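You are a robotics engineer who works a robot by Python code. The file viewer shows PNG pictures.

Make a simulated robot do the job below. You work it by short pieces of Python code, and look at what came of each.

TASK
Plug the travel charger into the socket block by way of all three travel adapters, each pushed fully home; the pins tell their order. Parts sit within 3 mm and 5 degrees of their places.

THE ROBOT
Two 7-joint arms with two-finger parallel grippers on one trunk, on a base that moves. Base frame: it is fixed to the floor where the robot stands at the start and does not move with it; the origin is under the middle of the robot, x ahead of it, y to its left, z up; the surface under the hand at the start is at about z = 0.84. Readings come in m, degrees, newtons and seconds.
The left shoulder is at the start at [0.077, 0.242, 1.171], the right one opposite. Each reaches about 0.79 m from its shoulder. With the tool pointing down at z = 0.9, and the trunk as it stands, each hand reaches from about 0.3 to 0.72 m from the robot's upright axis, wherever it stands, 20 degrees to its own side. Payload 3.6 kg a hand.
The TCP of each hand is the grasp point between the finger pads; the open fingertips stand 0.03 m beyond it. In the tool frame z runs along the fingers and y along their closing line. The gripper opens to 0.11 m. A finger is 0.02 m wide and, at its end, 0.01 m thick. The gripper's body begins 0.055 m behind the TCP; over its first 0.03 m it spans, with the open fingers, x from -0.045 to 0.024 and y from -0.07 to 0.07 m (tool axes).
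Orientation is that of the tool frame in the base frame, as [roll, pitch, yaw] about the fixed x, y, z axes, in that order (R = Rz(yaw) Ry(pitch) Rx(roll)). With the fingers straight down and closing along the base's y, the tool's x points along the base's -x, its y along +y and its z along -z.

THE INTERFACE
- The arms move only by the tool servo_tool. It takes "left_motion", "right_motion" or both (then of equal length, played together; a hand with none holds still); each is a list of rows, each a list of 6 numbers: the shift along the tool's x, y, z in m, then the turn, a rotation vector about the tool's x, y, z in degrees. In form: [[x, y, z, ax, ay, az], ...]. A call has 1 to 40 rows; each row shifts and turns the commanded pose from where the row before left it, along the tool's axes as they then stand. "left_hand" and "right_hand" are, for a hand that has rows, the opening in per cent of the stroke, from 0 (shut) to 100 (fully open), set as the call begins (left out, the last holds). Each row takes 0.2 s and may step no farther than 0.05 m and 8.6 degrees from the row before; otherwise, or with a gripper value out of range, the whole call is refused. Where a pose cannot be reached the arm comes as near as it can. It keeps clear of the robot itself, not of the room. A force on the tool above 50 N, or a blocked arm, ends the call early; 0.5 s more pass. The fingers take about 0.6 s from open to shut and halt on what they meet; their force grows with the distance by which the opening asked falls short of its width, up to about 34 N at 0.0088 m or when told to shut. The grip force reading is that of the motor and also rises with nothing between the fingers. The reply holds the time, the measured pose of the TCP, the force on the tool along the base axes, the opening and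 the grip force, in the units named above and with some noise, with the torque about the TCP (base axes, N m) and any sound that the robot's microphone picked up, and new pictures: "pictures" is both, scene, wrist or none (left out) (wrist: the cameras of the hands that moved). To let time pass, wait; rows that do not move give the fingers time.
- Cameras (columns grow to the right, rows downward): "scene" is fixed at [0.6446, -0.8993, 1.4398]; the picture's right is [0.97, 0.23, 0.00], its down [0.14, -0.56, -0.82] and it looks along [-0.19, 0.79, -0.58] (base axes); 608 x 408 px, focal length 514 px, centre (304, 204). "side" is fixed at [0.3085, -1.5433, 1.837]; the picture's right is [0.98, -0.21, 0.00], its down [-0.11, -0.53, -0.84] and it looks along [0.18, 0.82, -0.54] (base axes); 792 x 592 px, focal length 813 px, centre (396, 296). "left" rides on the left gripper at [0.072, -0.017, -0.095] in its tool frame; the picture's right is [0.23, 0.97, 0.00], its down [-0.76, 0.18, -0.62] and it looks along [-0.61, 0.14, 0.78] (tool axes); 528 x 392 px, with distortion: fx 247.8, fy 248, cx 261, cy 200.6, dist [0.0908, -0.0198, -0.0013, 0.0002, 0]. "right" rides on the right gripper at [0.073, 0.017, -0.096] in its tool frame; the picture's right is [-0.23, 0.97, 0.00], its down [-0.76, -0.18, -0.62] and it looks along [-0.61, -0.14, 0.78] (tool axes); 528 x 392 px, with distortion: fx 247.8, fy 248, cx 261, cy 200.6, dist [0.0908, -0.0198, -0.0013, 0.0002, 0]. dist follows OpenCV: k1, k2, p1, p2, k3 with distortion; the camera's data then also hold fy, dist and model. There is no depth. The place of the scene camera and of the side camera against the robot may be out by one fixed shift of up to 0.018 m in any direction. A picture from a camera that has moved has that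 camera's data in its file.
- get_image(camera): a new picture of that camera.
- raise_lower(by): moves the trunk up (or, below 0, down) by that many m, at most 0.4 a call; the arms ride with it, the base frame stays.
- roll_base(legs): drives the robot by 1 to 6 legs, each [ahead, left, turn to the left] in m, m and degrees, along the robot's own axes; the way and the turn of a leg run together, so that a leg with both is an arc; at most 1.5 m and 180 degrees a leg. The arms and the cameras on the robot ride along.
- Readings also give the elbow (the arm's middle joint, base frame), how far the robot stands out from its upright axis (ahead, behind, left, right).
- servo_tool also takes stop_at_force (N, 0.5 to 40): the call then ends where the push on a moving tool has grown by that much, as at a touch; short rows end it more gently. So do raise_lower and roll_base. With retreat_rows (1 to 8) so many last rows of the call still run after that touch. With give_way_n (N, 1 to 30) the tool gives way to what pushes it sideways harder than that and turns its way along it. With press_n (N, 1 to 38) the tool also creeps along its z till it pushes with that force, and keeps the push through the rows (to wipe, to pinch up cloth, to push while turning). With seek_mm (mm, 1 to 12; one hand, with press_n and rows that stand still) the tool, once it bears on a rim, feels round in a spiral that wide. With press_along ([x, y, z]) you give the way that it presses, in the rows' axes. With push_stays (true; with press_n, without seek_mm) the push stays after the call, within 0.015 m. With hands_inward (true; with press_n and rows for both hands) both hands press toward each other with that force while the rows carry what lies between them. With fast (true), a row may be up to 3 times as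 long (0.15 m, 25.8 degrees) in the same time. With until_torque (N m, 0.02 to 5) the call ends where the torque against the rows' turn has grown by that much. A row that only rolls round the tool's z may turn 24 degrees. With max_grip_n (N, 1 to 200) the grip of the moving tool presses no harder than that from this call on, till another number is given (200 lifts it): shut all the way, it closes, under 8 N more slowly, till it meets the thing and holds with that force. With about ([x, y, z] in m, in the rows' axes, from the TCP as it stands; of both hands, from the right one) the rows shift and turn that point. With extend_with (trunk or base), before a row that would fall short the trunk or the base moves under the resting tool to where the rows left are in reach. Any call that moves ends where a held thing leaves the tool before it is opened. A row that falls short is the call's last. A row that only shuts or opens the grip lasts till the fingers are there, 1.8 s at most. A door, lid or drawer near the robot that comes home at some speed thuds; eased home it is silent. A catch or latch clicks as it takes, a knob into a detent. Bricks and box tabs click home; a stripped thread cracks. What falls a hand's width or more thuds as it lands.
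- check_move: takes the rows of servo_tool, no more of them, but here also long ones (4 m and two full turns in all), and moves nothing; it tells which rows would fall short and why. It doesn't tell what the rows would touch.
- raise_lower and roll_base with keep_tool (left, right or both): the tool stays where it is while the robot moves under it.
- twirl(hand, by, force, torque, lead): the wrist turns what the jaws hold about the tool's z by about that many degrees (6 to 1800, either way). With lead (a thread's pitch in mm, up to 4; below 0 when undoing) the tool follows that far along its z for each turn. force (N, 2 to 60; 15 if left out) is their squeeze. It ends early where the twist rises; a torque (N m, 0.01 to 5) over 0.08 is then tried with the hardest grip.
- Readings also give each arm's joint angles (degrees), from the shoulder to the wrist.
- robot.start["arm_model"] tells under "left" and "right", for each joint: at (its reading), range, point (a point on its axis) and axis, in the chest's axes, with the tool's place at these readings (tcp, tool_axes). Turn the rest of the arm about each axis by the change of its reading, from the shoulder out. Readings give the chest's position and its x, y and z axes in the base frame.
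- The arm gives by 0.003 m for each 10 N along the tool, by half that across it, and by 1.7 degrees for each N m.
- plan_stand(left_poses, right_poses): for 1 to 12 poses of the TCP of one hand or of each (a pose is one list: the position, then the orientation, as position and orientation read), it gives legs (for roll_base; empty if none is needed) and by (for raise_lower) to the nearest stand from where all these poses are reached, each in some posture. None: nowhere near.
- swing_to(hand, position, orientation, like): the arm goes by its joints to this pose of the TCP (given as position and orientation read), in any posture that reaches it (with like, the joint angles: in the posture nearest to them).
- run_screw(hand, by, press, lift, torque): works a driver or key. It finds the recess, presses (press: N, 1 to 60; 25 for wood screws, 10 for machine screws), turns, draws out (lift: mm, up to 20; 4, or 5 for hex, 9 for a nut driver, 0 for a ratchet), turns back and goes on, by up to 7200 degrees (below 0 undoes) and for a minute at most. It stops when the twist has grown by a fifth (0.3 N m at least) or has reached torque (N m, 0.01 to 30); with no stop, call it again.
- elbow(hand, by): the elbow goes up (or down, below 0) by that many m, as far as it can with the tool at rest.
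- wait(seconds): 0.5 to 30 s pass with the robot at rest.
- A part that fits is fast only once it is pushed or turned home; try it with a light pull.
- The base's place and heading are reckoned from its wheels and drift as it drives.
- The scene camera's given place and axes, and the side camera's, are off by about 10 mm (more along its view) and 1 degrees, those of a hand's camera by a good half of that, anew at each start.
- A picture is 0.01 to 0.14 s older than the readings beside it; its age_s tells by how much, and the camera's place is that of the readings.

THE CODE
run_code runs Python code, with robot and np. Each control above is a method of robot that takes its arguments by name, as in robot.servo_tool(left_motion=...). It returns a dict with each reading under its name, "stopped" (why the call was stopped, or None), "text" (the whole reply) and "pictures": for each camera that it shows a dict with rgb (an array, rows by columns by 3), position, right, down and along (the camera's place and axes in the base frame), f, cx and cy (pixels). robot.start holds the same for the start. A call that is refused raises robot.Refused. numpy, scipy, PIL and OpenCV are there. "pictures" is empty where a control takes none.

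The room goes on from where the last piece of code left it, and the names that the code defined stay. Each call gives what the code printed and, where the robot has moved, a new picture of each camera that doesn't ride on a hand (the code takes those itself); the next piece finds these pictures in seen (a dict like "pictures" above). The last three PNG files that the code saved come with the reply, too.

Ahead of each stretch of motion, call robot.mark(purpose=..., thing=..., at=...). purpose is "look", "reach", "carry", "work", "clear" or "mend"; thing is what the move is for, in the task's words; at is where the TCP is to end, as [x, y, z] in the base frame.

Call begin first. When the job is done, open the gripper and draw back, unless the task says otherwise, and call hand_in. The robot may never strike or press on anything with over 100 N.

Request:
begin()

```text
The code runs in /workdir/runs/start0.
clock: 0.0
left_position: [0.3454, -0.0432, 1.1901]
left_orientation: [179.9, 0.0, 180.0]
left_ft_force: [0.0, 0.0, -0.8]
left_torque: [-0.02, 0.01, 0.0]
left_width: 0.1104
left_grasp_force: 0.0
left_joint angles: [139.7, 5.8, -92.8, 96.3, 163.9, -106.1, 122.3]
left_elbow: [0.3169, 0.2433, 1.3745]
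right_position: [0.3381, -0.458, 1.134]
right_orientation: [-179.8, 0.0, -180.0]
right_ft_force: [0.3, -0.6, -0.2]
right_torque: [0.03, 0.04, 0.02]
right_width: 0.1101
right_grasp_force: 0.0
right_joint angles: [106.3, -13.9, 66.7, 115.2, 18.0, 140.5, 20.0]
right_elbow: [0.3862, -0.1928, 1.2199]
trunk travel left (down, up): [-0.287, 0.476]
robot x, y, heading: [-0.0026, 0.0034, -0.0]
stands out: [0.448, 0.27, 0.308, 0.53]
chest position: [0.0581, 0.0007, 1.1751]
chest axes: [[0.9871, 0.0, -0.1599], [0.0, 1.0, 0.0001], [0.1599, -0.0001, 0.9871]]
at 0 s; pictures: scene, side
```

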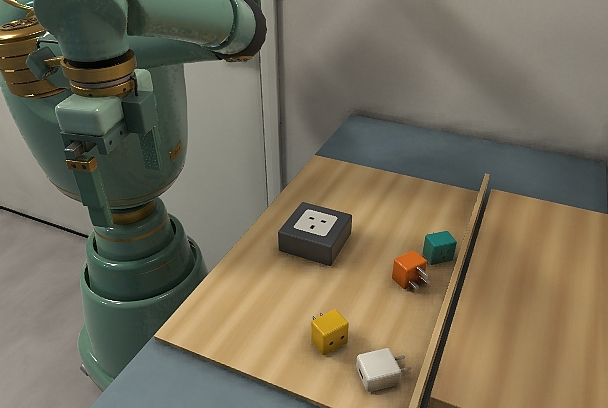

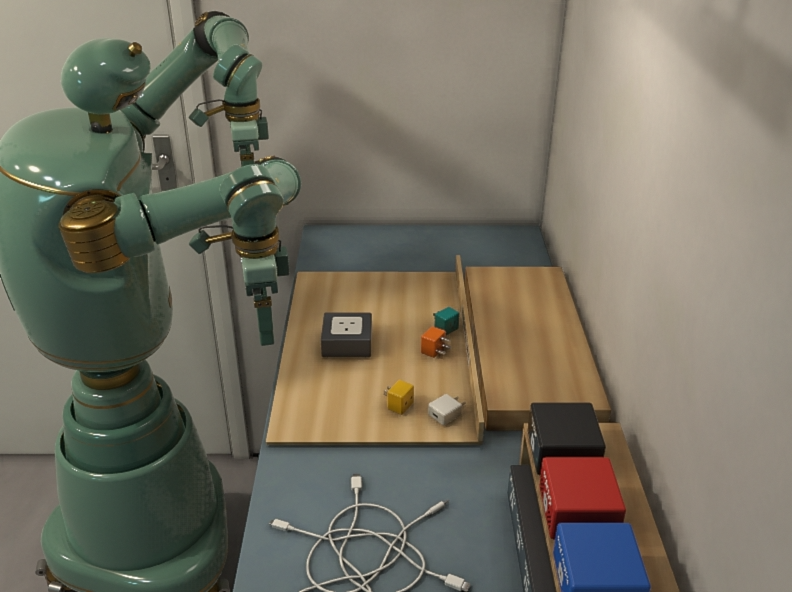

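```python
import cv2
from PIL import Image
print(robot.start.keys())
print(robot.start['arm_model'])
P={}
for c in ['scene','side','left','right']:
    r=robot.get_image(camera=c)
    p=r['pictures'][c]; P[c]=p
    print(c,{k:v for k,v in p.items() if k!='rgb'})
def crop(p,x0,y0,x1,y1,s,name):
    im=Image.fromarray(p['rgb'][y0:y1,x0:x1]).resize(((x1-x0)*s,(y1-y0)*s),Image.BICUBIC); im.save(name)
crop(P['scene'],260,185,490,405,5,'a.png')
crop(P['side'],305,290,495,440,6,'b.png')
Image.fromarray(np.hstack([P['left']['rgb'],P['right']['rgb']])).resize((2112,784),Image.BICUBIC).save('c.png')
```

```text
dict_keys(['stopped', 'text', 'clock', 'left_position', 'left_orientation', 'left_ft_force', 'left_torque', 'left_width', 'left_grasp_force', 'left_joint angles', 'left_elbow', 'right_position', 'right_orientation', 'right_ft_force', 'right_torque', 'right_width', 'right_grasp_force', 'right_joint angles', 'right_elbow', 'trunk travel left (down, up)', 'robot x, y, heading', 'stands out', 'chest position', 'chest axes', 'pictures', 'arm_model'])
{'left': {'at': [139.69, 5.81, -92.79, 96.34, 163.86, -106.07, 122.27], 'range': [[-66.0, 170.0], [-23.0, 147.0], [-147.0, 147.0], [2.0, 144.0], [-164.0, 164.0], [-164.0, 164.0], [-172.0, 172.0]], 'point': [[0.0193, 0.1738, 0.0002], [0.0193, 0.2419, 0.0002], [0.0795, 0.2513, 0.0712], [0.223, 0.2445, 0.2383], [0.2448, 0.1522, 0.2569], [0.2508, -0.0434, 0.2494], [0.2596, -0.0434, 0.1951]], 'axis': [[0.0, -1.0, 0.0001], [-0.7629, 0.0001, 0.6465], [-0.6431, -0.1013, -0.759], [0.7589, 0.0483, -0.6495], [-0.0308, 0.9988, 0.0382], [-0.8032, 0.4616, 0.3766], [-0.16, -0.0001, 0.9871]], 'slides': [False, False, False, False, False, False, False], 'tcp': [0.2812, -0.0434, 0.0619], 'tool_axes': [[-0.9871, -0.0009, -0.16], [-0.0009, 1.0, 0.0],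 [0.16, 0.0001, -0.9871]]}, 'right': {'at': [106.28, -13.87, 66.74, 115.17, 18.02, 140.47, 19.97], 'range': [[-66.0, 170.0], [-23.0, 147.0], [-147.0, 147.0], [2.0, 144.0], [-164.0, 164.0], [-164.0, 164.0], [-172.0, 172.0]], 'point': [[0.0193, -0.1735, 0.0002], [0.0193, -0.2416, 0.0002], [0.1066, -0.2191, 0.0257], [0.313, -0.1928, 0.0981], [0.3107, -0.2813, 0.1369], [0.2509, -0.4594, 0.1923], [0.2597, -0.4594, 0.138]], 'axis': [[0.0, -1.0, 0.0001], [0.2808, -0.0001, -0.9598], [0.9318, 0.2397, 0.2726], [0.3488, -0.3834, -0.8552], [-0.3054, -0.9092, 0.2831], [0.3719, -0.814, -0.4462], [0.1601, -0.0002, -0.9871]], 'slides': [False, False, False, False, False, False, False], 'tcp': [0.2813, -0.4594, 0.0048], 'tool_axes': [[-0.9871, 0.0, -0.1601], [0.0001, 1.0, -0.0002], [0.1601, -0.0002, -0.9871]]}}
scene {'position': array([ 0.6446, -0.8993,  1.4398]), 'right': array([0.9721, 0.2345, 0.    ]), 'down': array([ 0.135 , -0.5599, -0.8175]), 'along': array([-0.1917,  0.7947, -0.5759]), 'f': 514.1, 'cx': 304.0, 'cy': 204.0, 'age_s': 0.085}
side {'position': array([ 0.3085, -1.5433,  1.837 ]), 'right': array([ 0.978 , -0.2086,  0.    ]), 'down': array([-0.1127, -0.5284, -0.8415]), 'along': array([ 0.1755,  0.823 , -0.5402]), 'f': 813.3, 'cx': 396.0, 'cy': 296.0, 'age_s': 0.068}
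left {'position': array([ 0.274 , -0.0622,  1.2843]), 'right': array([-2.292e-01,  9.733e-01,  5.000e-04]), 'down': array([0.7627, 0.1793, 0.6213]), 'along': array([ 0.6047,  0.1427, -0.7836]), 'f': 247.8, 'cx': 261.0, 'cy': 200.6, 'fy': 248.0, 'dist': array([ 0.0908, -0.0198, -0.0013,  0.0002,  0.    ]), 'model': 'radial', 'age_s': 0.042}
right {'position': array([ 0.266 , -0.4425,  1.2284]), 'right': array([2.284e-01, 9.735e-01, 7.000e-04]), 'down': array([ 0.7618, -0.1792,  0.6225]), 'along': array([ 0.6061, -0.1418, -0.7826]), 'f': 247.8, 'cx': 261.0, 'cy': 200.6, 'fy': 248.0, 'dist': array([ 0.0908, -0.0198, -0.0013,  0.0002,  0.    ]), 'model': 'radial', 'age_s': 0.028}
at 0 s; pictures: a.png, b.png
```

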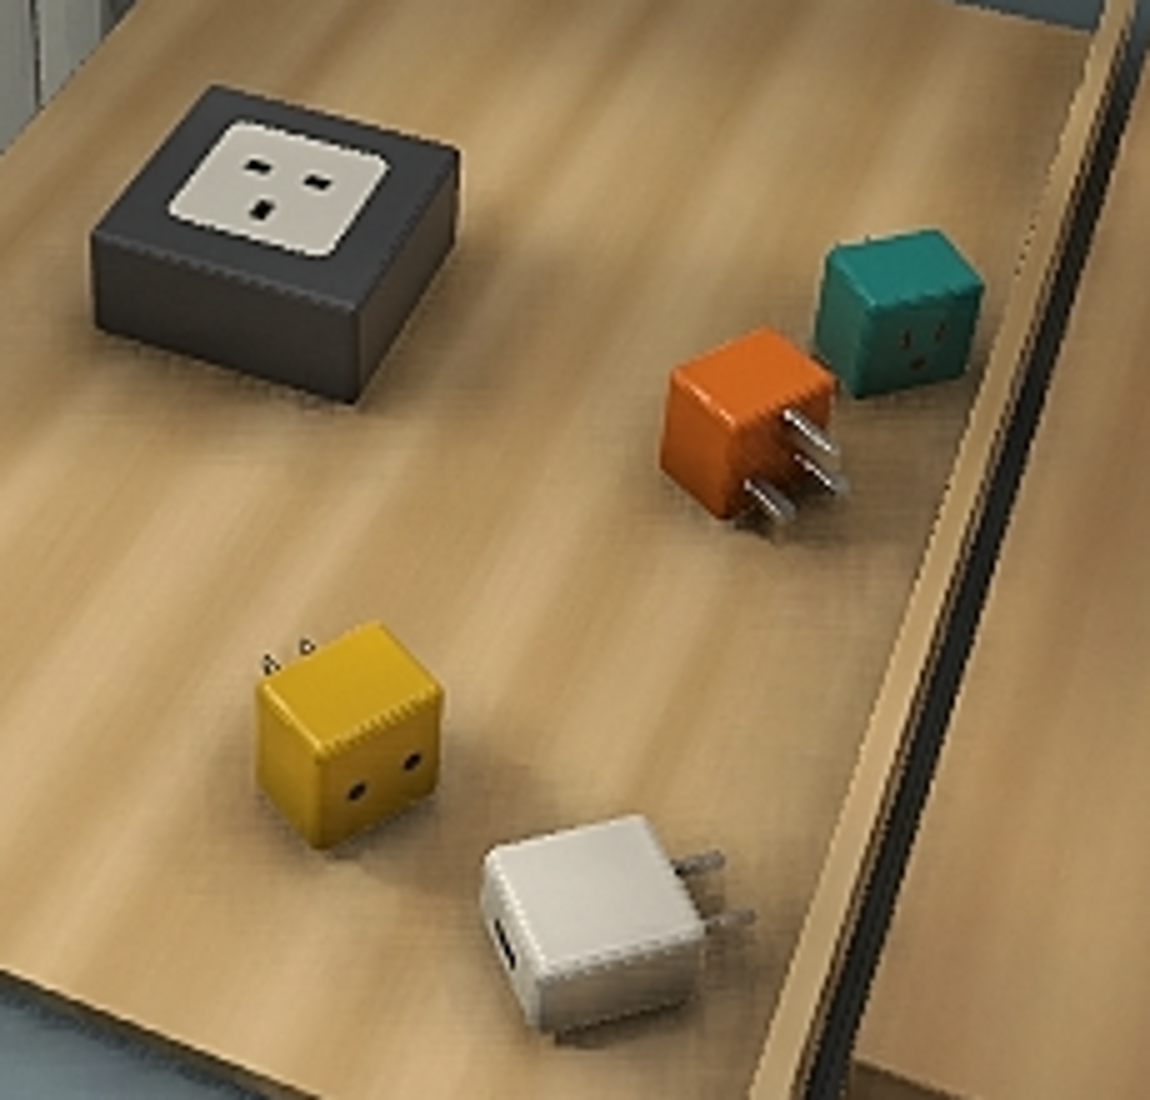

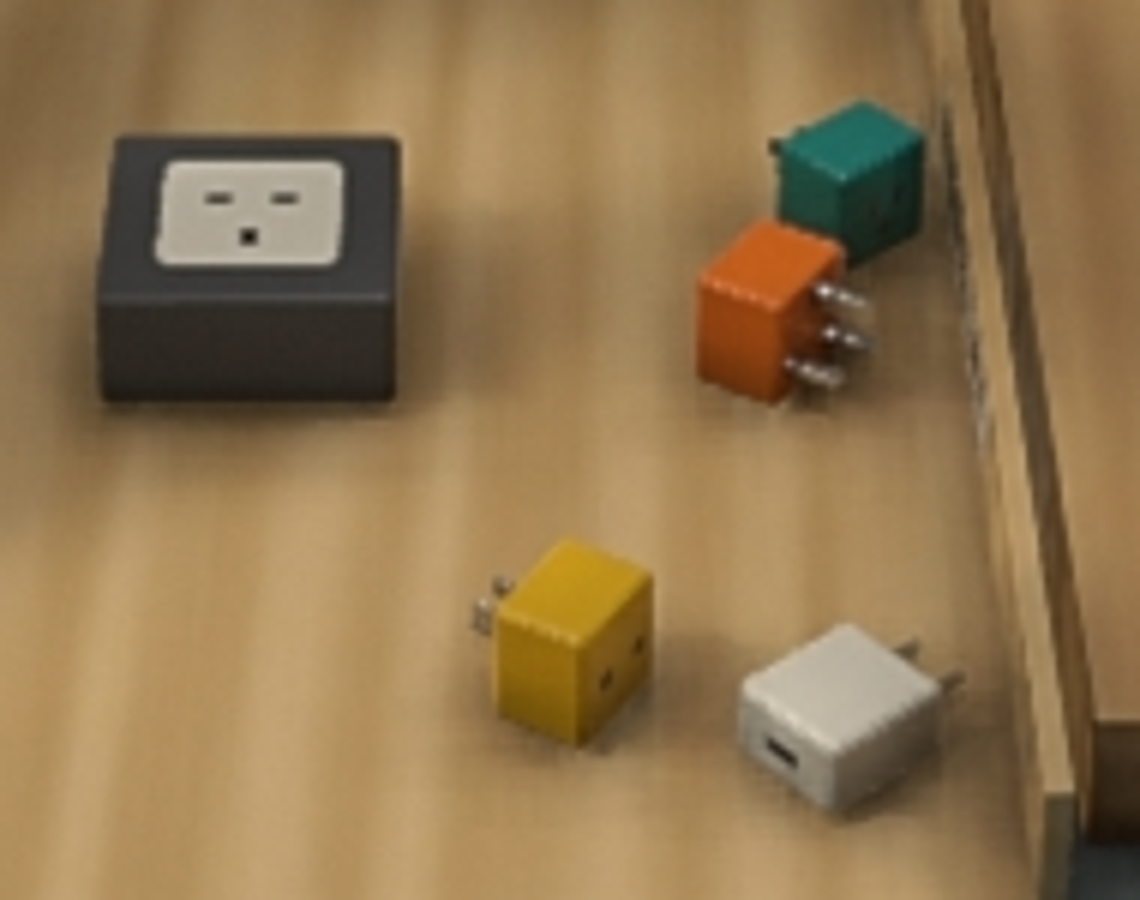

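View /workdir/runs/start0/c.png

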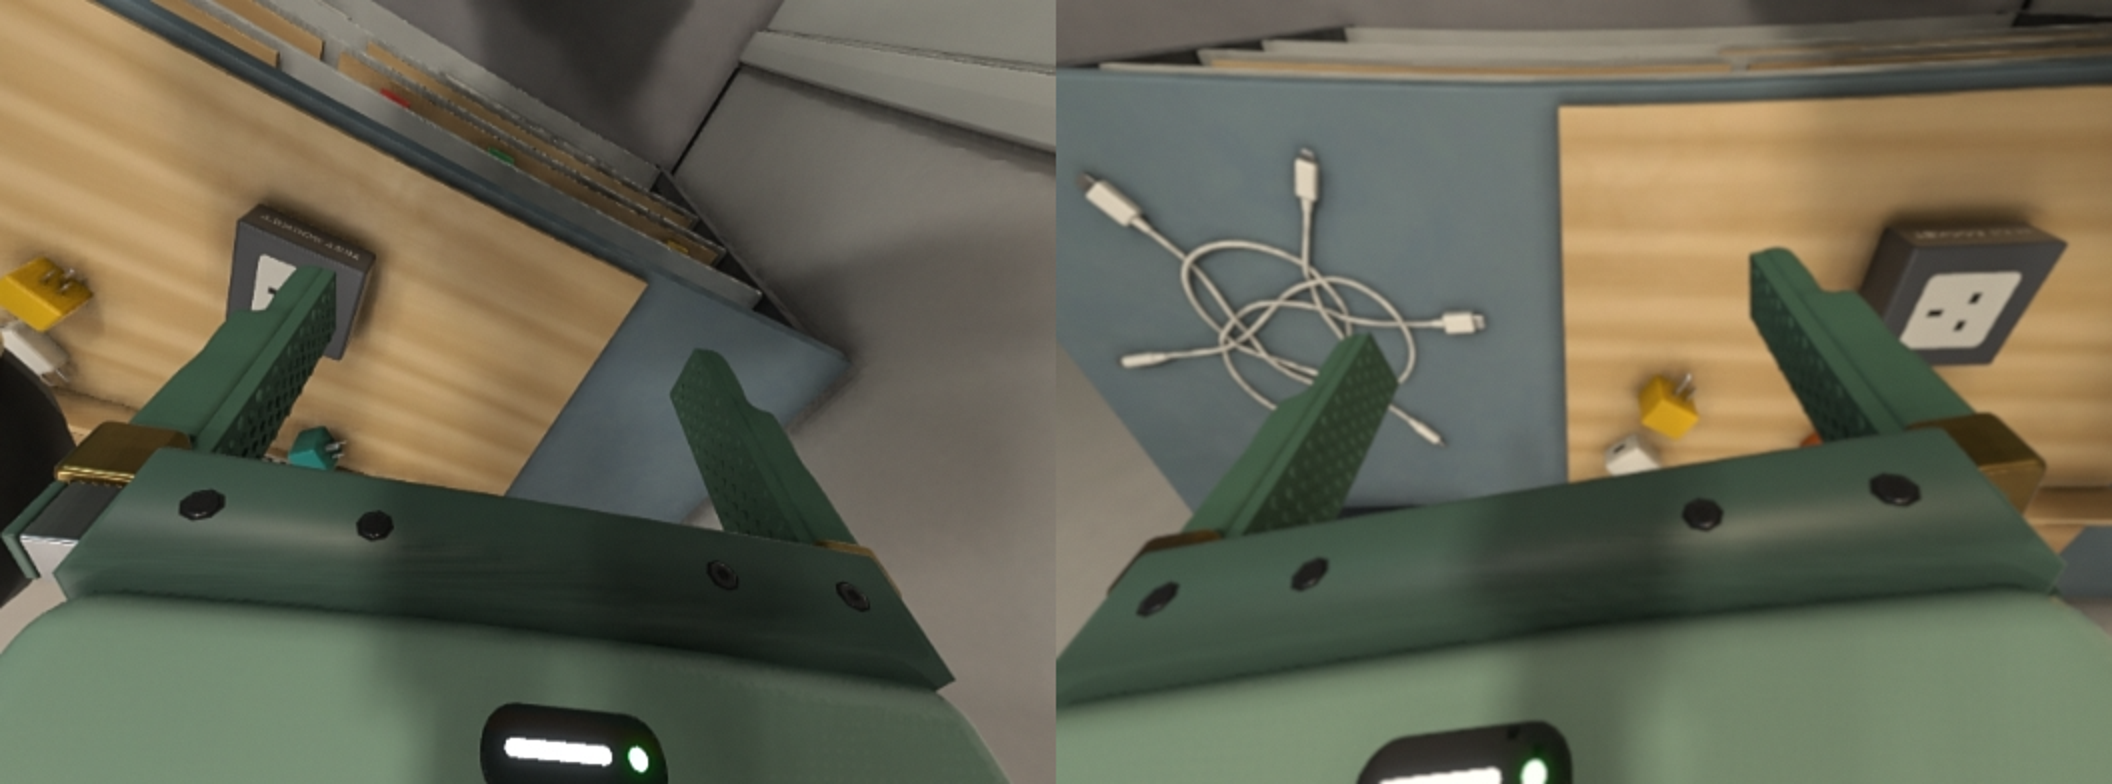

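```python
def grab(c,n=8):
    ims=[]
    for i in range(n):
        p=robot.get_image(camera=c)['pictures'][c]; ims.append(p['rgb'].astype(float))
    p=dict(p); p['avg']=np.mean(ims,0); p['rgb']=np.clip(p['avg'],0,255).astype(np.uint8); return p
def proj(p,X):
    X=np.atleast_2d(X)-p['position']
    x=X@p['right']; y=X@p['down']; z=X@p['along']
    x=x/z;y=y/z
    if 'dist' in p:
        k1,k2,p1,p2,k3=p['dist']; r2=x*x+y*y
        q=1+k1*r2+k2*r2*r2+k3*r2**3
        x,y=x*q+2*p1*x*y+p2*(r2+2*x*x), y*q+p1*(r2+2*y*y)+2*p2*x*y
    return np.c_[p['f']*x+p['cx'],p.get('fy',p['f'])*y+p['cy']]
def ray(p,uv):
    if 'dist' in p:
        K=np.array([[p['f'],0,p['cx']],[0,p['fy'],p['cy']],[0,0,1]])
        x,y=cv2.undistortPoints(np.array([[uv]],float),K,np.array(p['dist']))[0,0]
    else: x=(uv[0]-p['cx'])/p['f']; y=(uv[1]-p['cy'])/p['f']
    d=x*p['right']+y*p['down']+p['along']; return d/np.linalg.norm(d)
def onz(p,uv,z):
    d=ray(p,uv); return p['position']+d*(z-p['position'][2])/d[2]
def tri(obs):
    A=np.zeros((3,3));b=np.zeros(3)
    for p,uv in obs:
        d=ray(p,uv);M=np.eye(3)-np.outer(d,d);A+=M;b+=M@p['position']
    X=np.linalg.solve(A,b)
    return X,[np.round(proj(p,X)[0]-uv,1) for p,uv in obs]
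def zoom(p,x0,y0,x1,y1,s,gamma=1.0,grid=10):
    a=p['rgb'][y0:y1,x0:x1].astype(float)/255
    a=(a**gamma*255).astype(np.uint8)
    im=cv2.resize(a,None,fx=s,fy=s,interpolation=cv2.INTER_CUBIC)
    if grid:
        for x in range((x0//grid+1)*grid,x1,grid):
            X=int((x-x0+.5)*s); cv2.line(im,(X,0),(X,10),(255,255,255),1); cv2.putText(im,str(x),(X-14,24),0,0.42,(255,255,255),1)
        for y in range((y0//grid+1)*grid,y1,grid):
            Y=int((y-y0+.5)*s); cv2.line(im,(0,Y),(10,Y),(255,255,255),1); cv2.putText(im,str(y),(12,Y+4),0,0.42,(255,255,255),1)
    return im
def save(im,n): Image.fromarray(im).save(n)
P0={c:grab(c) for c in ['scene','side','left','right']}
save(np.hstack([zoom(P0['scene'],385,222,465,302,10,0.7),zoom(P0['side'],410,300,470,364,12,0.7)[:,:][:768].repeat(1,0) if False else cv2.resize(zoom(P0['side'],410,300,474,364,12,0.7),(800,800))]),'a.png')
save(np.hstack([zoom(P0['left'],0,115,60,205,10,0.8),zoom(P0['left'],130,170,190,260,10,0.8),zoom(P0['right'],265,165,335,255,10,0.8)]),'b.png')
print(robot.get_image(camera='scene')['text'])
```

```text
taken
at 0 s; pictures: a.png, b.png
```

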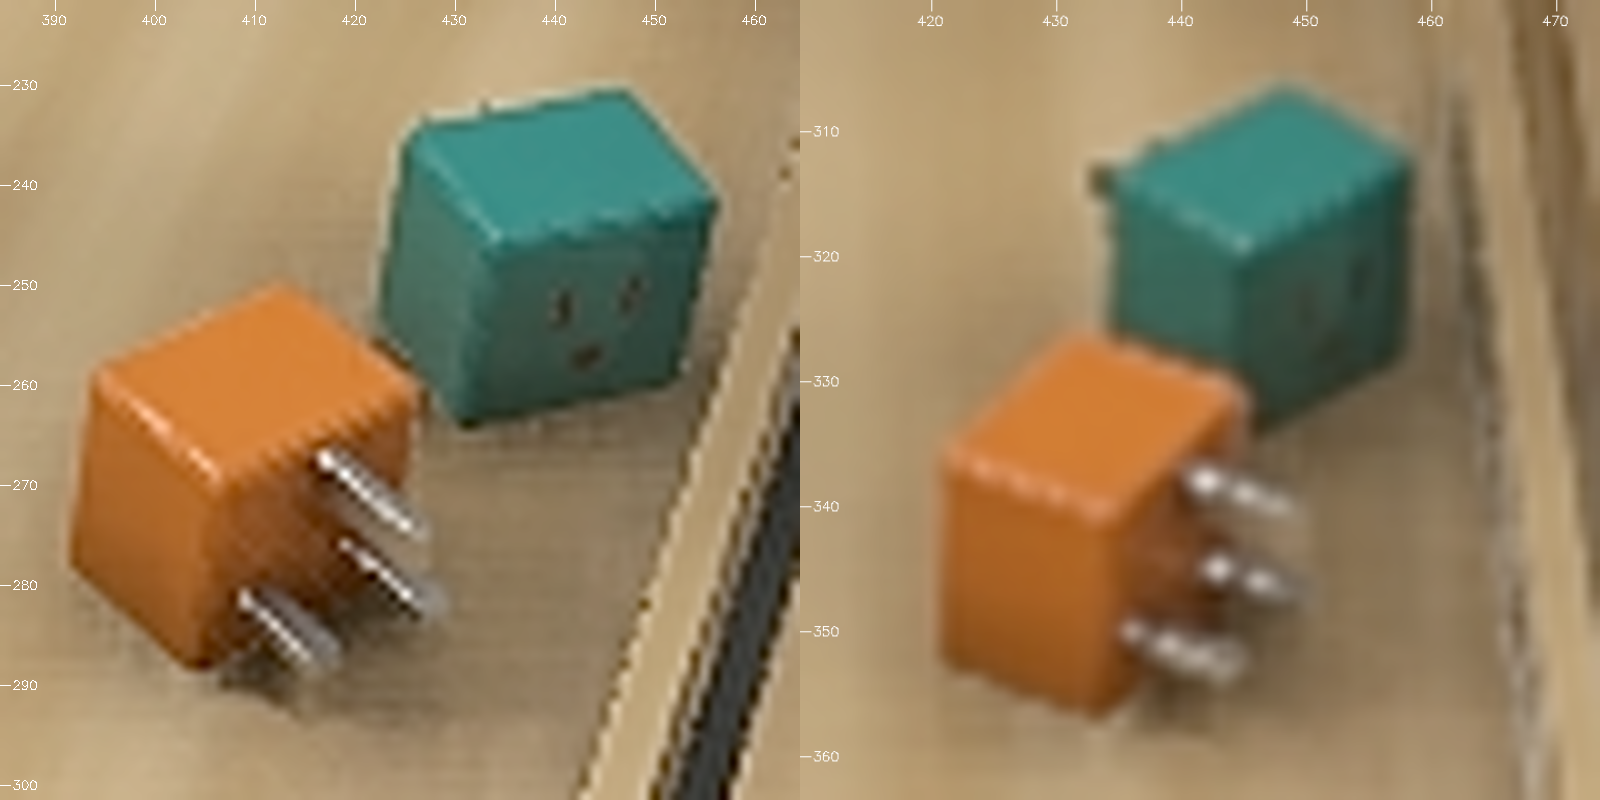

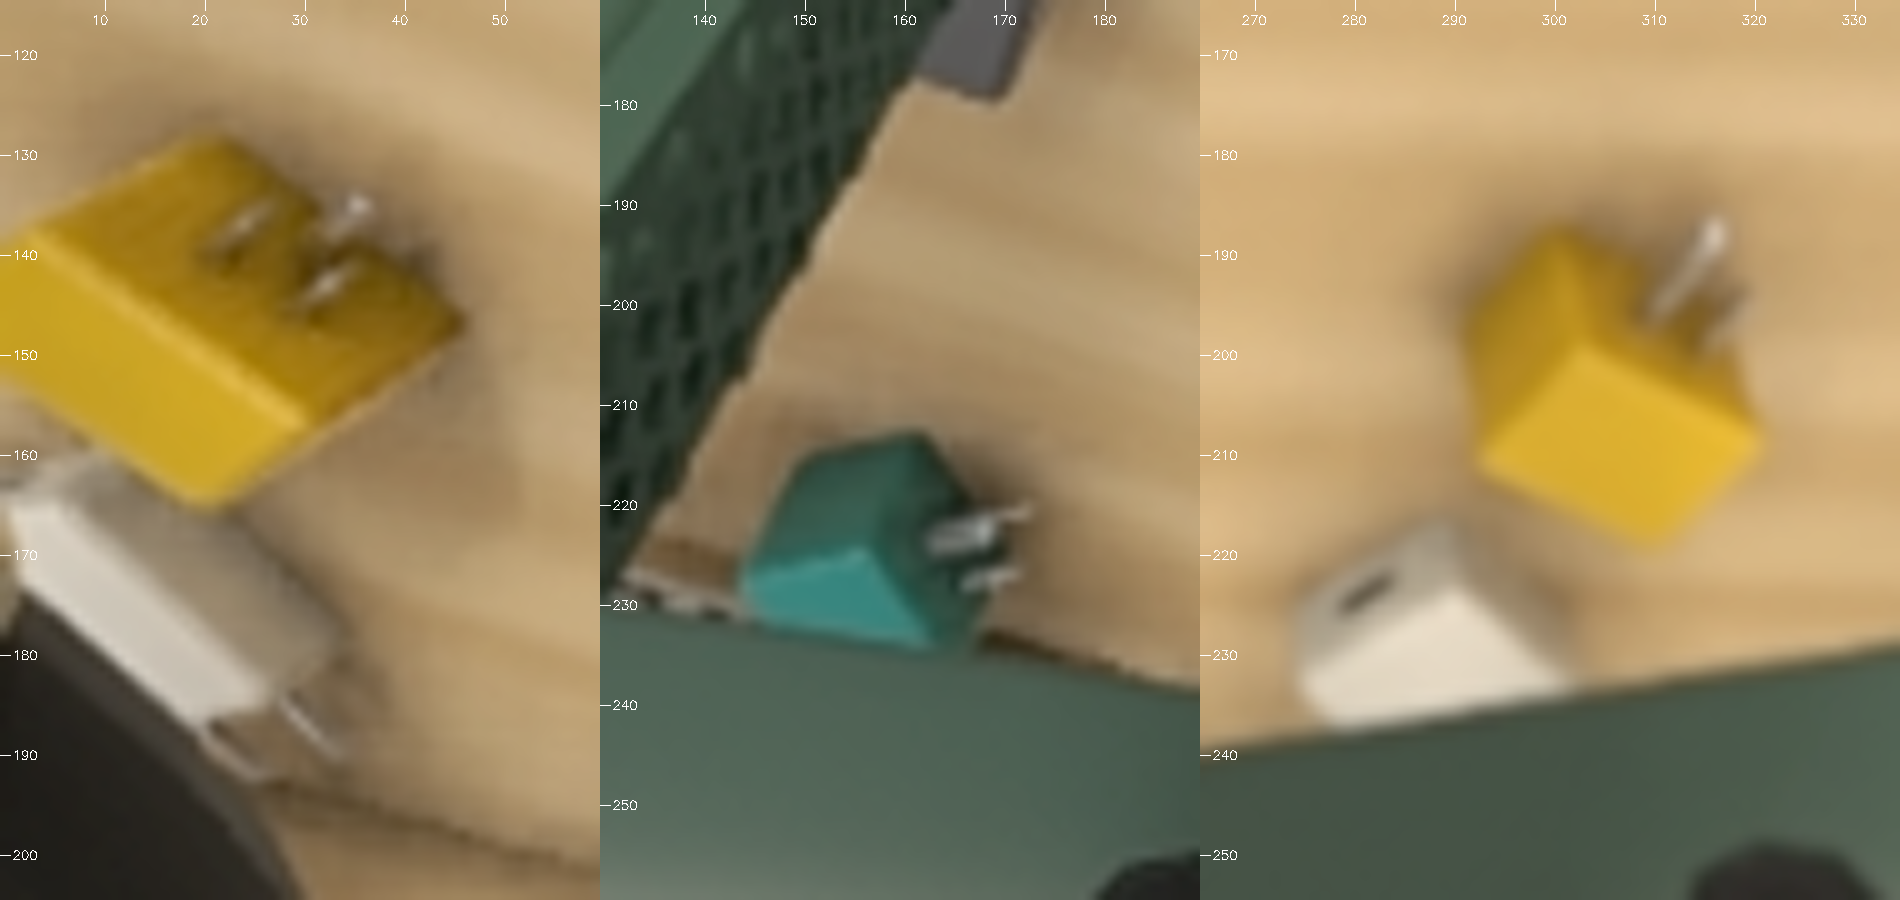

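```python
save(np.hstack([zoom(P0['scene'],272,195,360,275,10,0.7),zoom(P0['side'],310,295,390,375,10,0.7)]),'a.png')
save(np.hstack([zoom(P0['scene'],300,303,420,403,8,0.7),zoom(P0['side'],375,350,475,450,8,0.7)]),'b.png')
save(np.hstack([zoom(P0['right'],395,95,515,195,8,0.7),zoom(P0['left'],100,90,200,190,8,0.7)]),'c.png')
```

```text
at 0 s; pictures: a.png, b.png, c.png
```

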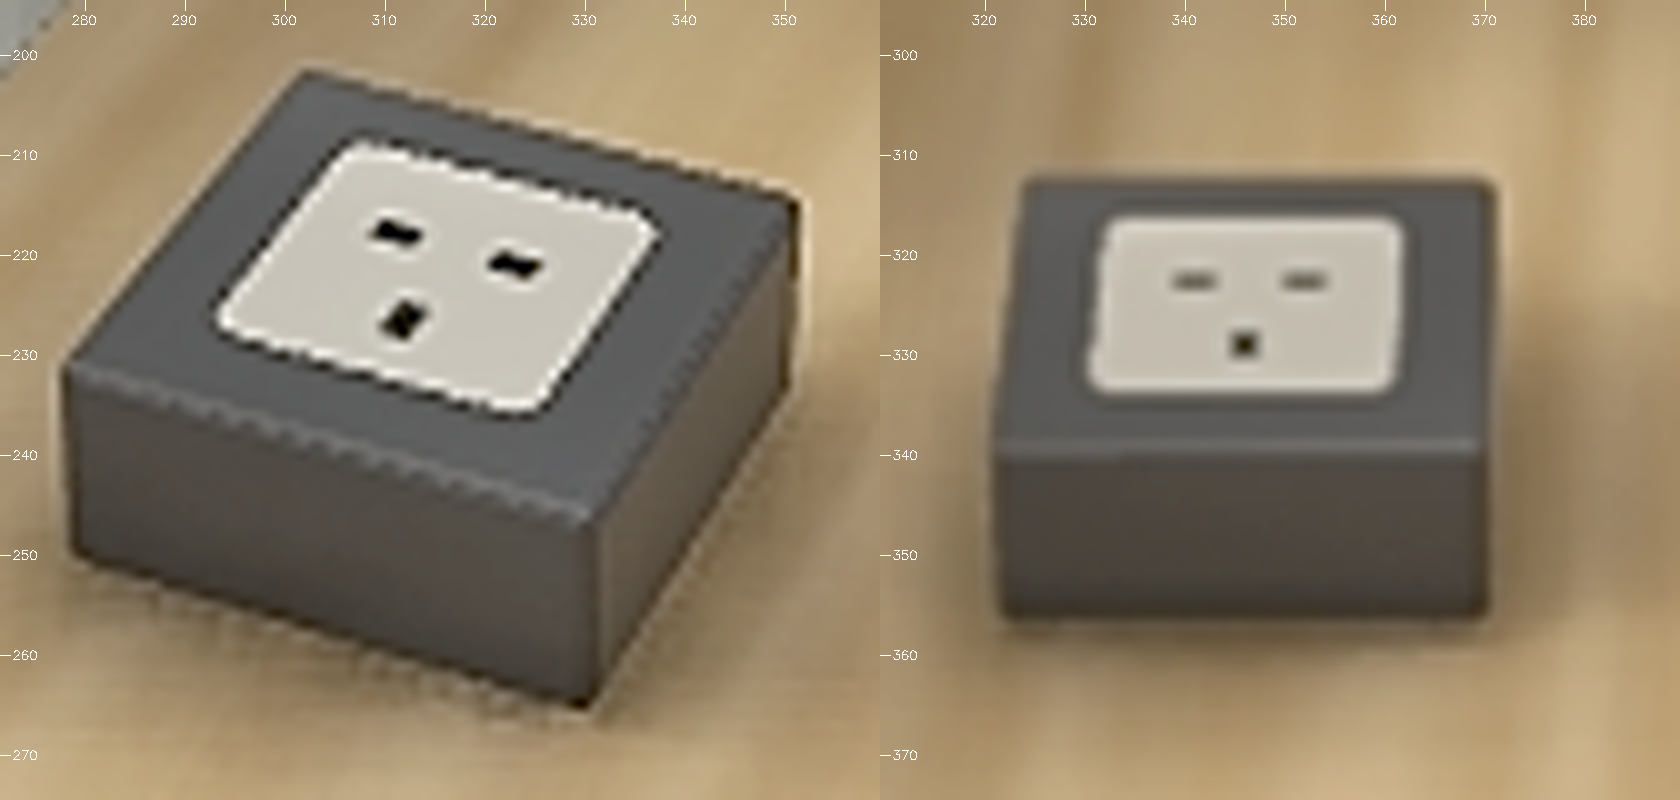

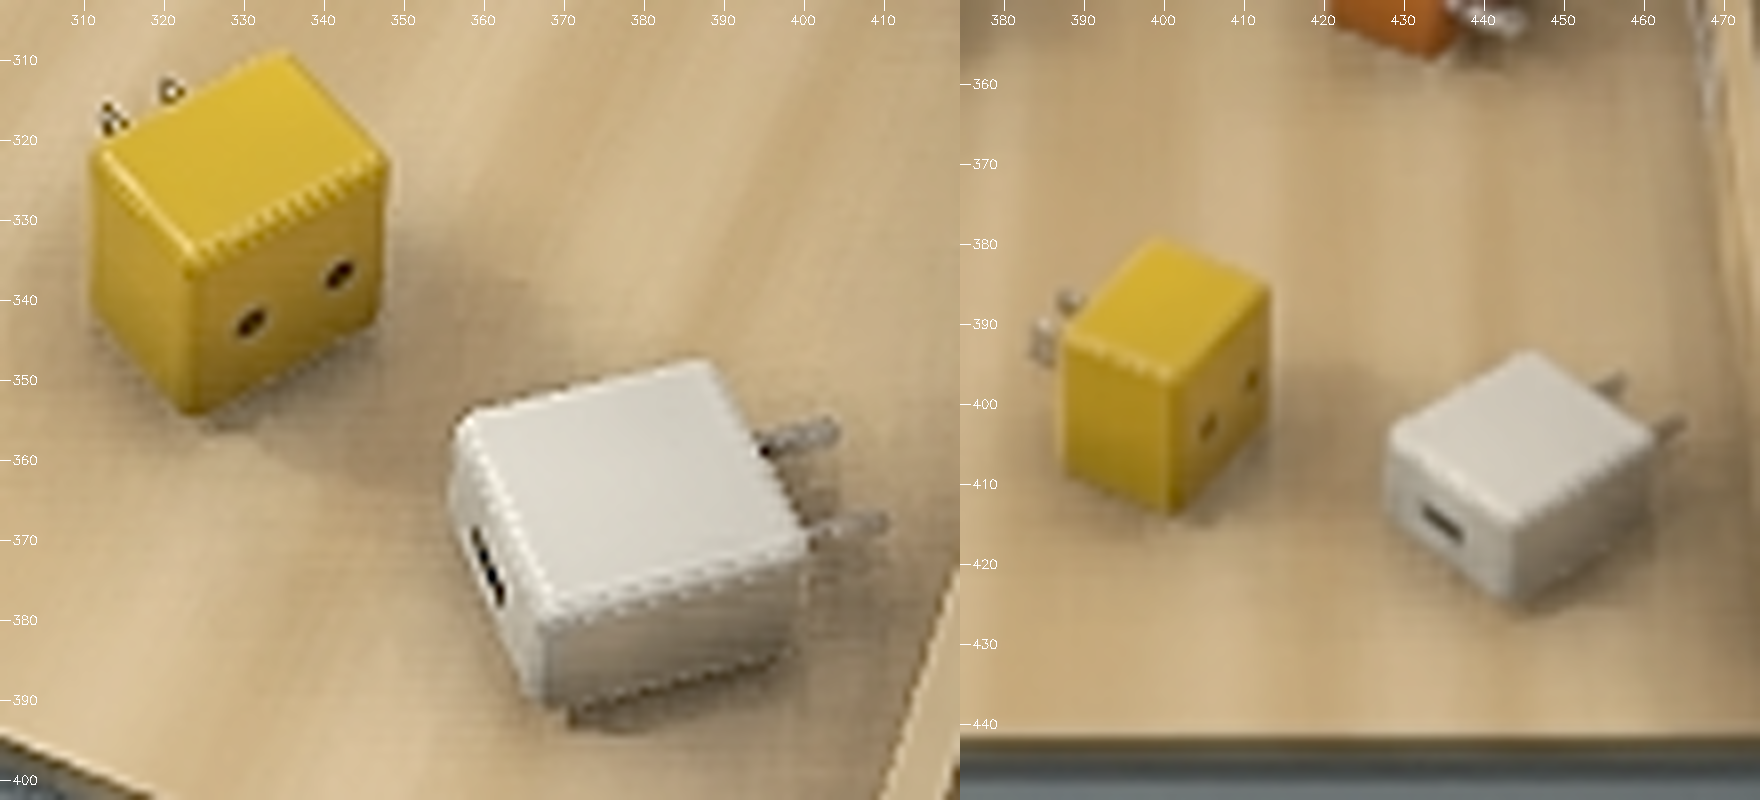

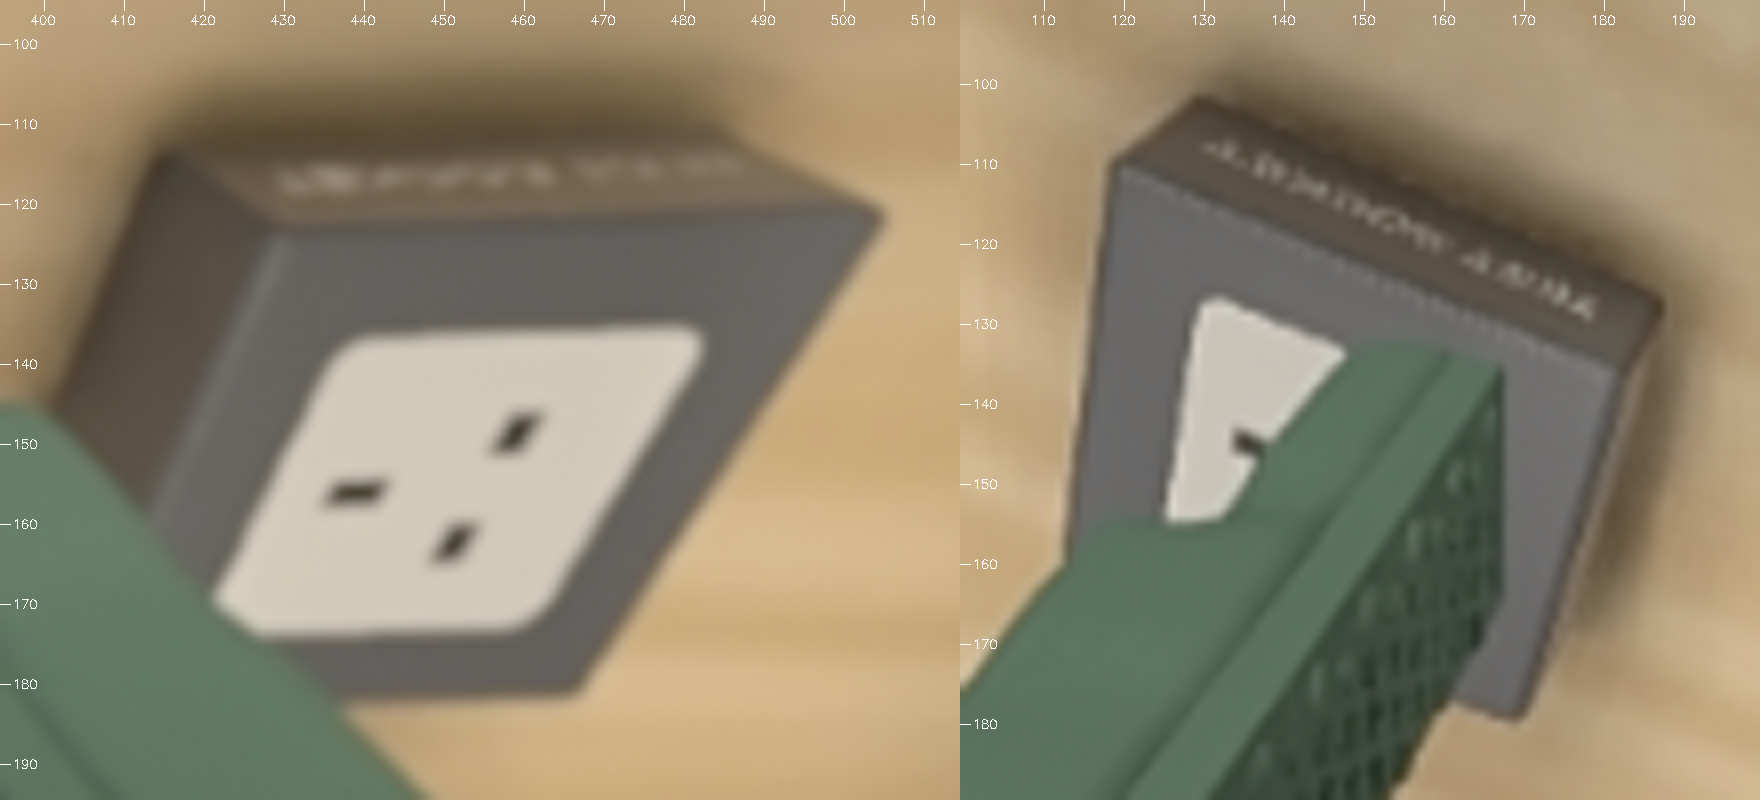

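```python
from scipy.optimize import least_squares
from scipy.spatial.transform import Rotation as Rot
np.set_printoptions(precision=4,suppress=True,linewidth=160)
OB={'block':{'scene':{'-+t':(302,201.3),'++t':(351.7,214.3),'--t':(277.5,231),'+-t':(330.8,246),'--b':(278.5,250.2),'+-b':(330.3,265.8),'++b':(350.5,233.5)},
 'side':{'-+t':(323.8,312.2),'++t':(371.2,312.3),'--t':(320.7,339.2),'+-t':(370.3,339),'--b':(321.5,356.6),'+-b':(370.4,356.5)},
 'right':{'--t':(429,122.7),'-+t':(506,120.5),'++t':(466.7,181.3),'--b':(414.5,112.5),'-+b':(484.5,110.5)},
 'left':{'--t':(118,109.5),'-+t':(182,136.3),'--b':(129.5,101),'-+b':(188,127),'++t':(169.8,180)}},
'yellow':{'scene':{'++t':(310.8,320.8),'+-t':(335,308.3),'--t':(348.5,321.8),'-+t':(323.5,335),'++b':(311,341),'-+b':(323.3,355),'--b':(347.3,342.3)},
 'side':{'++t':(387.3,390.7),'+-t':(399.5,378.8),'--t':(413.7,385),'-+t':(401,397),'++b':(387.5,408.5),'-+b':(401,414.5),'--b':(413.5,402.5)},
 'right':{'++t':(302.7,199),'+-t':(321.3,208.3),'--t':(310,219.7),'-+t':(292,211),'++b':(300.5,186.5),'-+b':(290.3,197.5)},
 'left':{'++t':(2,136.8),'+-t':(31,157),'--t':(20,166),'++b':(21,127.3),'+-b':(46.3,146.7)}},
'orange':{'scene':{'--t':(393.5,258.3),'-+t':(413,249.3),'++t':(427,260),'+-t':(406.7,270),'--b':(391.2,278),'+-b':(404.3,289.3)},
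 'side':{'--t':(420.5,335.5),'-+t':(431.7,325.7),'++t':(445.5,330.3),'+-t':(434,340.7),'--b':(420.5,352.7),'+-b':(433.7,357.5)}},
'teal':{'scene':{'++t':(425,233.5),'+-t':(447,229.8),'--t':(456.7,241.3),'-+t':(434,245.5),'++b':(422,253),'-+b':(430.7,264.7),'--b':(452.7,260)},
 'side':{'++t':(434.3,313.7),'+-t':(448.5,305.8),'--t':(459,311.7),'-+t':(445,319.5),'--b':(458,328)},
 'left':{'++t':(156,224.3),'-+t':(143.3,227.7),'++b':(161.7,212.2),'-+b':(149.5,215.3)}},
'charger':{'scene':{'-+t':(356.3,354),'++t':(388,346.8),'+-t':(401,370.3),'--t':(367.7,379.5),'--b':(367,392),'+-b':(399.5,383.5),'-+b':(355.5,366.5)},
 'side':{'-+t':(427.8,403.5),'++t':(445.7,392.8),'+-t':(462,403.8),'--t':(444,415),'--b':(443.5,425.5),'-+b':(427.5,414)},
 'right':{'-+t':(290,223),'--t':(273.7,232.5),'-+b':(289,216),'--b':(273.5,225)}}}
FP={'hL':{'scene':(311.1,217.8),'side':(341,322.5),'right':(459.2,148.6)},'hN':{'scene':(322.9,221.0),'side':(352,322.5),'right':(451.3,162.3)},'hE':{'scene':(311.9,226.5),'side':(346,328.9),'right':(439,156.1)},
 'b1':{'scene':(154.5,337),'side':(267,441.5),'right':(251,53)},'b2':{'scene':(315.5,155),'side':(297,271.5),'left':(323.3,141.5)}}
def adj(p,d):
    q=dict(p); R=Rot.from_rotvec(d[3:]).as_matrix(); q['position']=p['position']+d[:3]
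    for k in ['right','down','along']: q[k]=R@p[k]
    return q
def Rz(a): return Rot.from_euler('z',a,degrees=True).as_matrix()
def corner(b,zt,k):
    s=np.array([(1 if k[0]=='+' else -1)*b[3]/2,(1 if k[1]=='+' else -1)*b[4]/2,b[5] if k[2]=='t' else 0])
    return np.array([b[0],b[1],zt])+Rz(b[2])@s
cams=['scene','side','left','right']; names=list(OB); fps=list(FP)
b0={'block':[.5,-.2,-12,.085,.085,.035],'yellow':[.55,-.4,140,.03,.04,.04],'orange':[.65,-.25,-40,.03,.04,.04],'teal':[.68,-.2,130,.03,.04,.04],'charger':[.62,-.4,30,.045,.04,.025]}
x0=np.r_[np.zeros(24),0.84,np.concatenate([b0[n] for n in names]),np.concatenate([tri([(P0[c],uv) for c,uv in FP[f].items()])[0] for f in fps])]
def unpack(x):
    C={c:adj(P0[c],x[6*i:6*i+6]) for i,c in enumerate(cams)}
    B={n:x[25+6*i:31+6*i] for i,n in enumerate(names)}
    F={f:x[55+3*i:58+3*i] for i,f in enumerate(fps)}
    return C,x[24],B,F
def res(x):
    C,zt,B,F=unpack(x); r=[]
    for n in names:
        for c in OB[n]:
            for k,uv in OB[n][c].items(): r+=list((proj(C[c],corner(B[n],zt,k))[0]-uv)/0.6)
    for f in fps:
        for c,uv in FP[f].items(): r+=list((proj(C[c],F[f])[0]-uv)/(0.3 if f[0]=='h' else 1))
    for i,c in enumerate(cams):
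        s=(0.012,0.012) if i<2 else (0.004,0.007)
        r+=list(x[6*i:6*i+3]/s[0])+list(x[6*i+3:6*i+6]/s[1])
    r.append((zt-0.84)/0.01)
    return np.array(r)
s=least_squares(res,x0); C0,zt,B,F=unpack(s.x)
print(np.sqrt(np.mean(s.fun**2)),zt); print(s.x[:24].reshape(4,6))
for n in names: print(n,B[n])
for f in fps: print(f,F[f], Rz(-B['block'][2])@(F[f]-np.r_[B['block'][:2],zt]))
for nm,uv in [('rail far',(487,173.5)),('rail mid',(455,272)),('rail near',(413,403))]:
    print(nm,[onz(C0['scene'],uv,z) for z in (0.86,0.88,0.9)])
print([onz(C0['side'],(459,256),z) for z in (0.86,0.88,0.9)],[onz(C0['side'],(481,422),z) for z in (0.86,0.88,0.9)],onz(C0['side'],(481,441),zt))
```

```text
0.5111925114175888 0.8460670400935483
[[ 0.0042 -0.0074 -0.0132  0.0009  0.0061 -0.0189]
 [-0.0014 -0.0061 -0.0082 -0.0016 -0.0064 -0.0108]
 [-0.0033 -0.0003  0.0003 -0.0015 -0.0028 -0.0018]
 [ 0.003   0.0018  0.0011  0.0018 -0.001   0.0089]]
block [  0.5118  -0.2089 -12.3637   0.0972   0.0968   0.0423]
yellow [  0.5747  -0.4237 135.489    0.0311   0.0418   0.0406]
orange [  0.6766  -0.2706 -45.2863   0.0315   0.0419   0.0417]
teal [  0.7237  -0.2036 119.0267   0.0315   0.0414   0.0406]
charger [ 0.6474 -0.4659 28.8751  0.0457  0.0412  0.0251]
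hL [ 0.5021 -0.2005  0.8915] [-0.0112  0.0061  0.0454]
hN [ 0.5239 -0.2053  0.8914] [0.0111 0.0061 0.0454]
hE [ 0.5084 -0.2245  0.8914] [ 0.0001 -0.016   0.0453]
b1 [ 0.3242 -0.465   0.8405] [-0.1284 -0.2904 -0.0055]
b2 [0.4474 0.1    0.8428] [-0.129   0.2879 -0.0033]
rail far [array([0.8209, 0.0695, 0.86  ]), array([0.8149, 0.035 , 0.88  ]), array([0.8088, 0.0006, 0.9   ])]
rail mid [array([ 0.7502, -0.2541,  0.86  ]), array([ 0.7466, -0.2772,  0.88  ]), array([ 0.743 , -0.3002,  0.9   ])]
rail near [array([ 0.6952, -0.5085,  0.86  ]), array([ 0.6935, -0.5225,  0.88  ]), array([ 0.6919, -0.5366,  0.9   ])]
[array([0.8299, 0.0623, 0.86  ]), array([0.8191, 0.029 , 0.88  ]), array([ 0.8083, -0.0042,  0.9   ])] [array([ 0.7008, -0.5149,  0.86  ]), array([ 0.6927, -0.5363,  0.88  ]), array([ 0.6846, -0.5576,  0.9   ])] [ 0.6914 -0.5475  0.8461]
at 0 s; pictures: none, as the robot has not moved
```

```python
save(np.hstack([zoom(P0['side'],455,385,515,455,12,0.8),zoom(P0['side'],435,240,495,310,12,0.8)]),'a.png')
save(np.hstack([zoom(P0['scene'],460,160,520,230,12,0.8),zoom(P0['scene'],425,215,485,285,12,0.8)]),'b.png')
save(np.hstack([zoom(P0['side'],170,70,330,370,3,0.8,50),zoom(P0['side'],0,292,300,592,3,0.7,50)]),'c.png')
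AM=robot.start['arm_model']
def fk(q,side='right',full=False):
    m=AM[side]; T=np.eye(4); pts=[];axs=[]
    for i in range(7):
        p=np.array(m['point'][i]);a=np.array(m['axis'][i]);a=a/np.linalg.norm(a)
        pts.append(T[:3,:3]@p+T[:3,3]); axs.append(T[:3,:3]@a)
        R=Rot.from_rotvec(a*np.radians(q[i]-m['at'][i])).as_matrix()
        M=np.eye(4);M[:3,:3]=R;M[:3,3]=p-R@p;T=T@M
    pos=T[:3,:3]@np.array(m['tcp'])+T[:3,3]; R=T[:3,:3]@np.array(m['tool_axes']).T
    return (pos,R,np.array(pts),np.array(axs)) if full else (pos,R)
st=robot.start
Cp=np.array(st['chest position']);CR=np.array(st['chest axes']).T
p,R,pts,axs=fk(st['right_joint angles'],full=True)
print(Cp+CR@p,CR@R,Cp+pts@CR.T,sep='\n')
print(np.linalg.norm(pts[3]-pts[1]),np.linalg.norm(pts[5]-pts[3]),np.linalg.norm(p-pts[5]))
```

```text
[ 0.3366 -0.4585  1.1351]
[[-1.      0.001   0.001 ]
 [ 0.001   1.     -0.0005]
 [-0.001  -0.0005 -1.    ]]
[[ 0.0772 -0.1728  1.1722]
 [ 0.0772 -0.2409  1.1722]
 [ 0.1674 -0.2184  1.1834]
 [ 0.3827 -0.1919  1.222 ]
 [ 0.3866 -0.2804  1.2607]
 [ 0.3364 -0.4585  1.325 ]
 [ 0.3364 -0.4585  1.27  ]]
0.31340953922860626 0.28949198411187976 0.18994844037224717
at 0 s; pictures: a.png, b.png, c.png
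```

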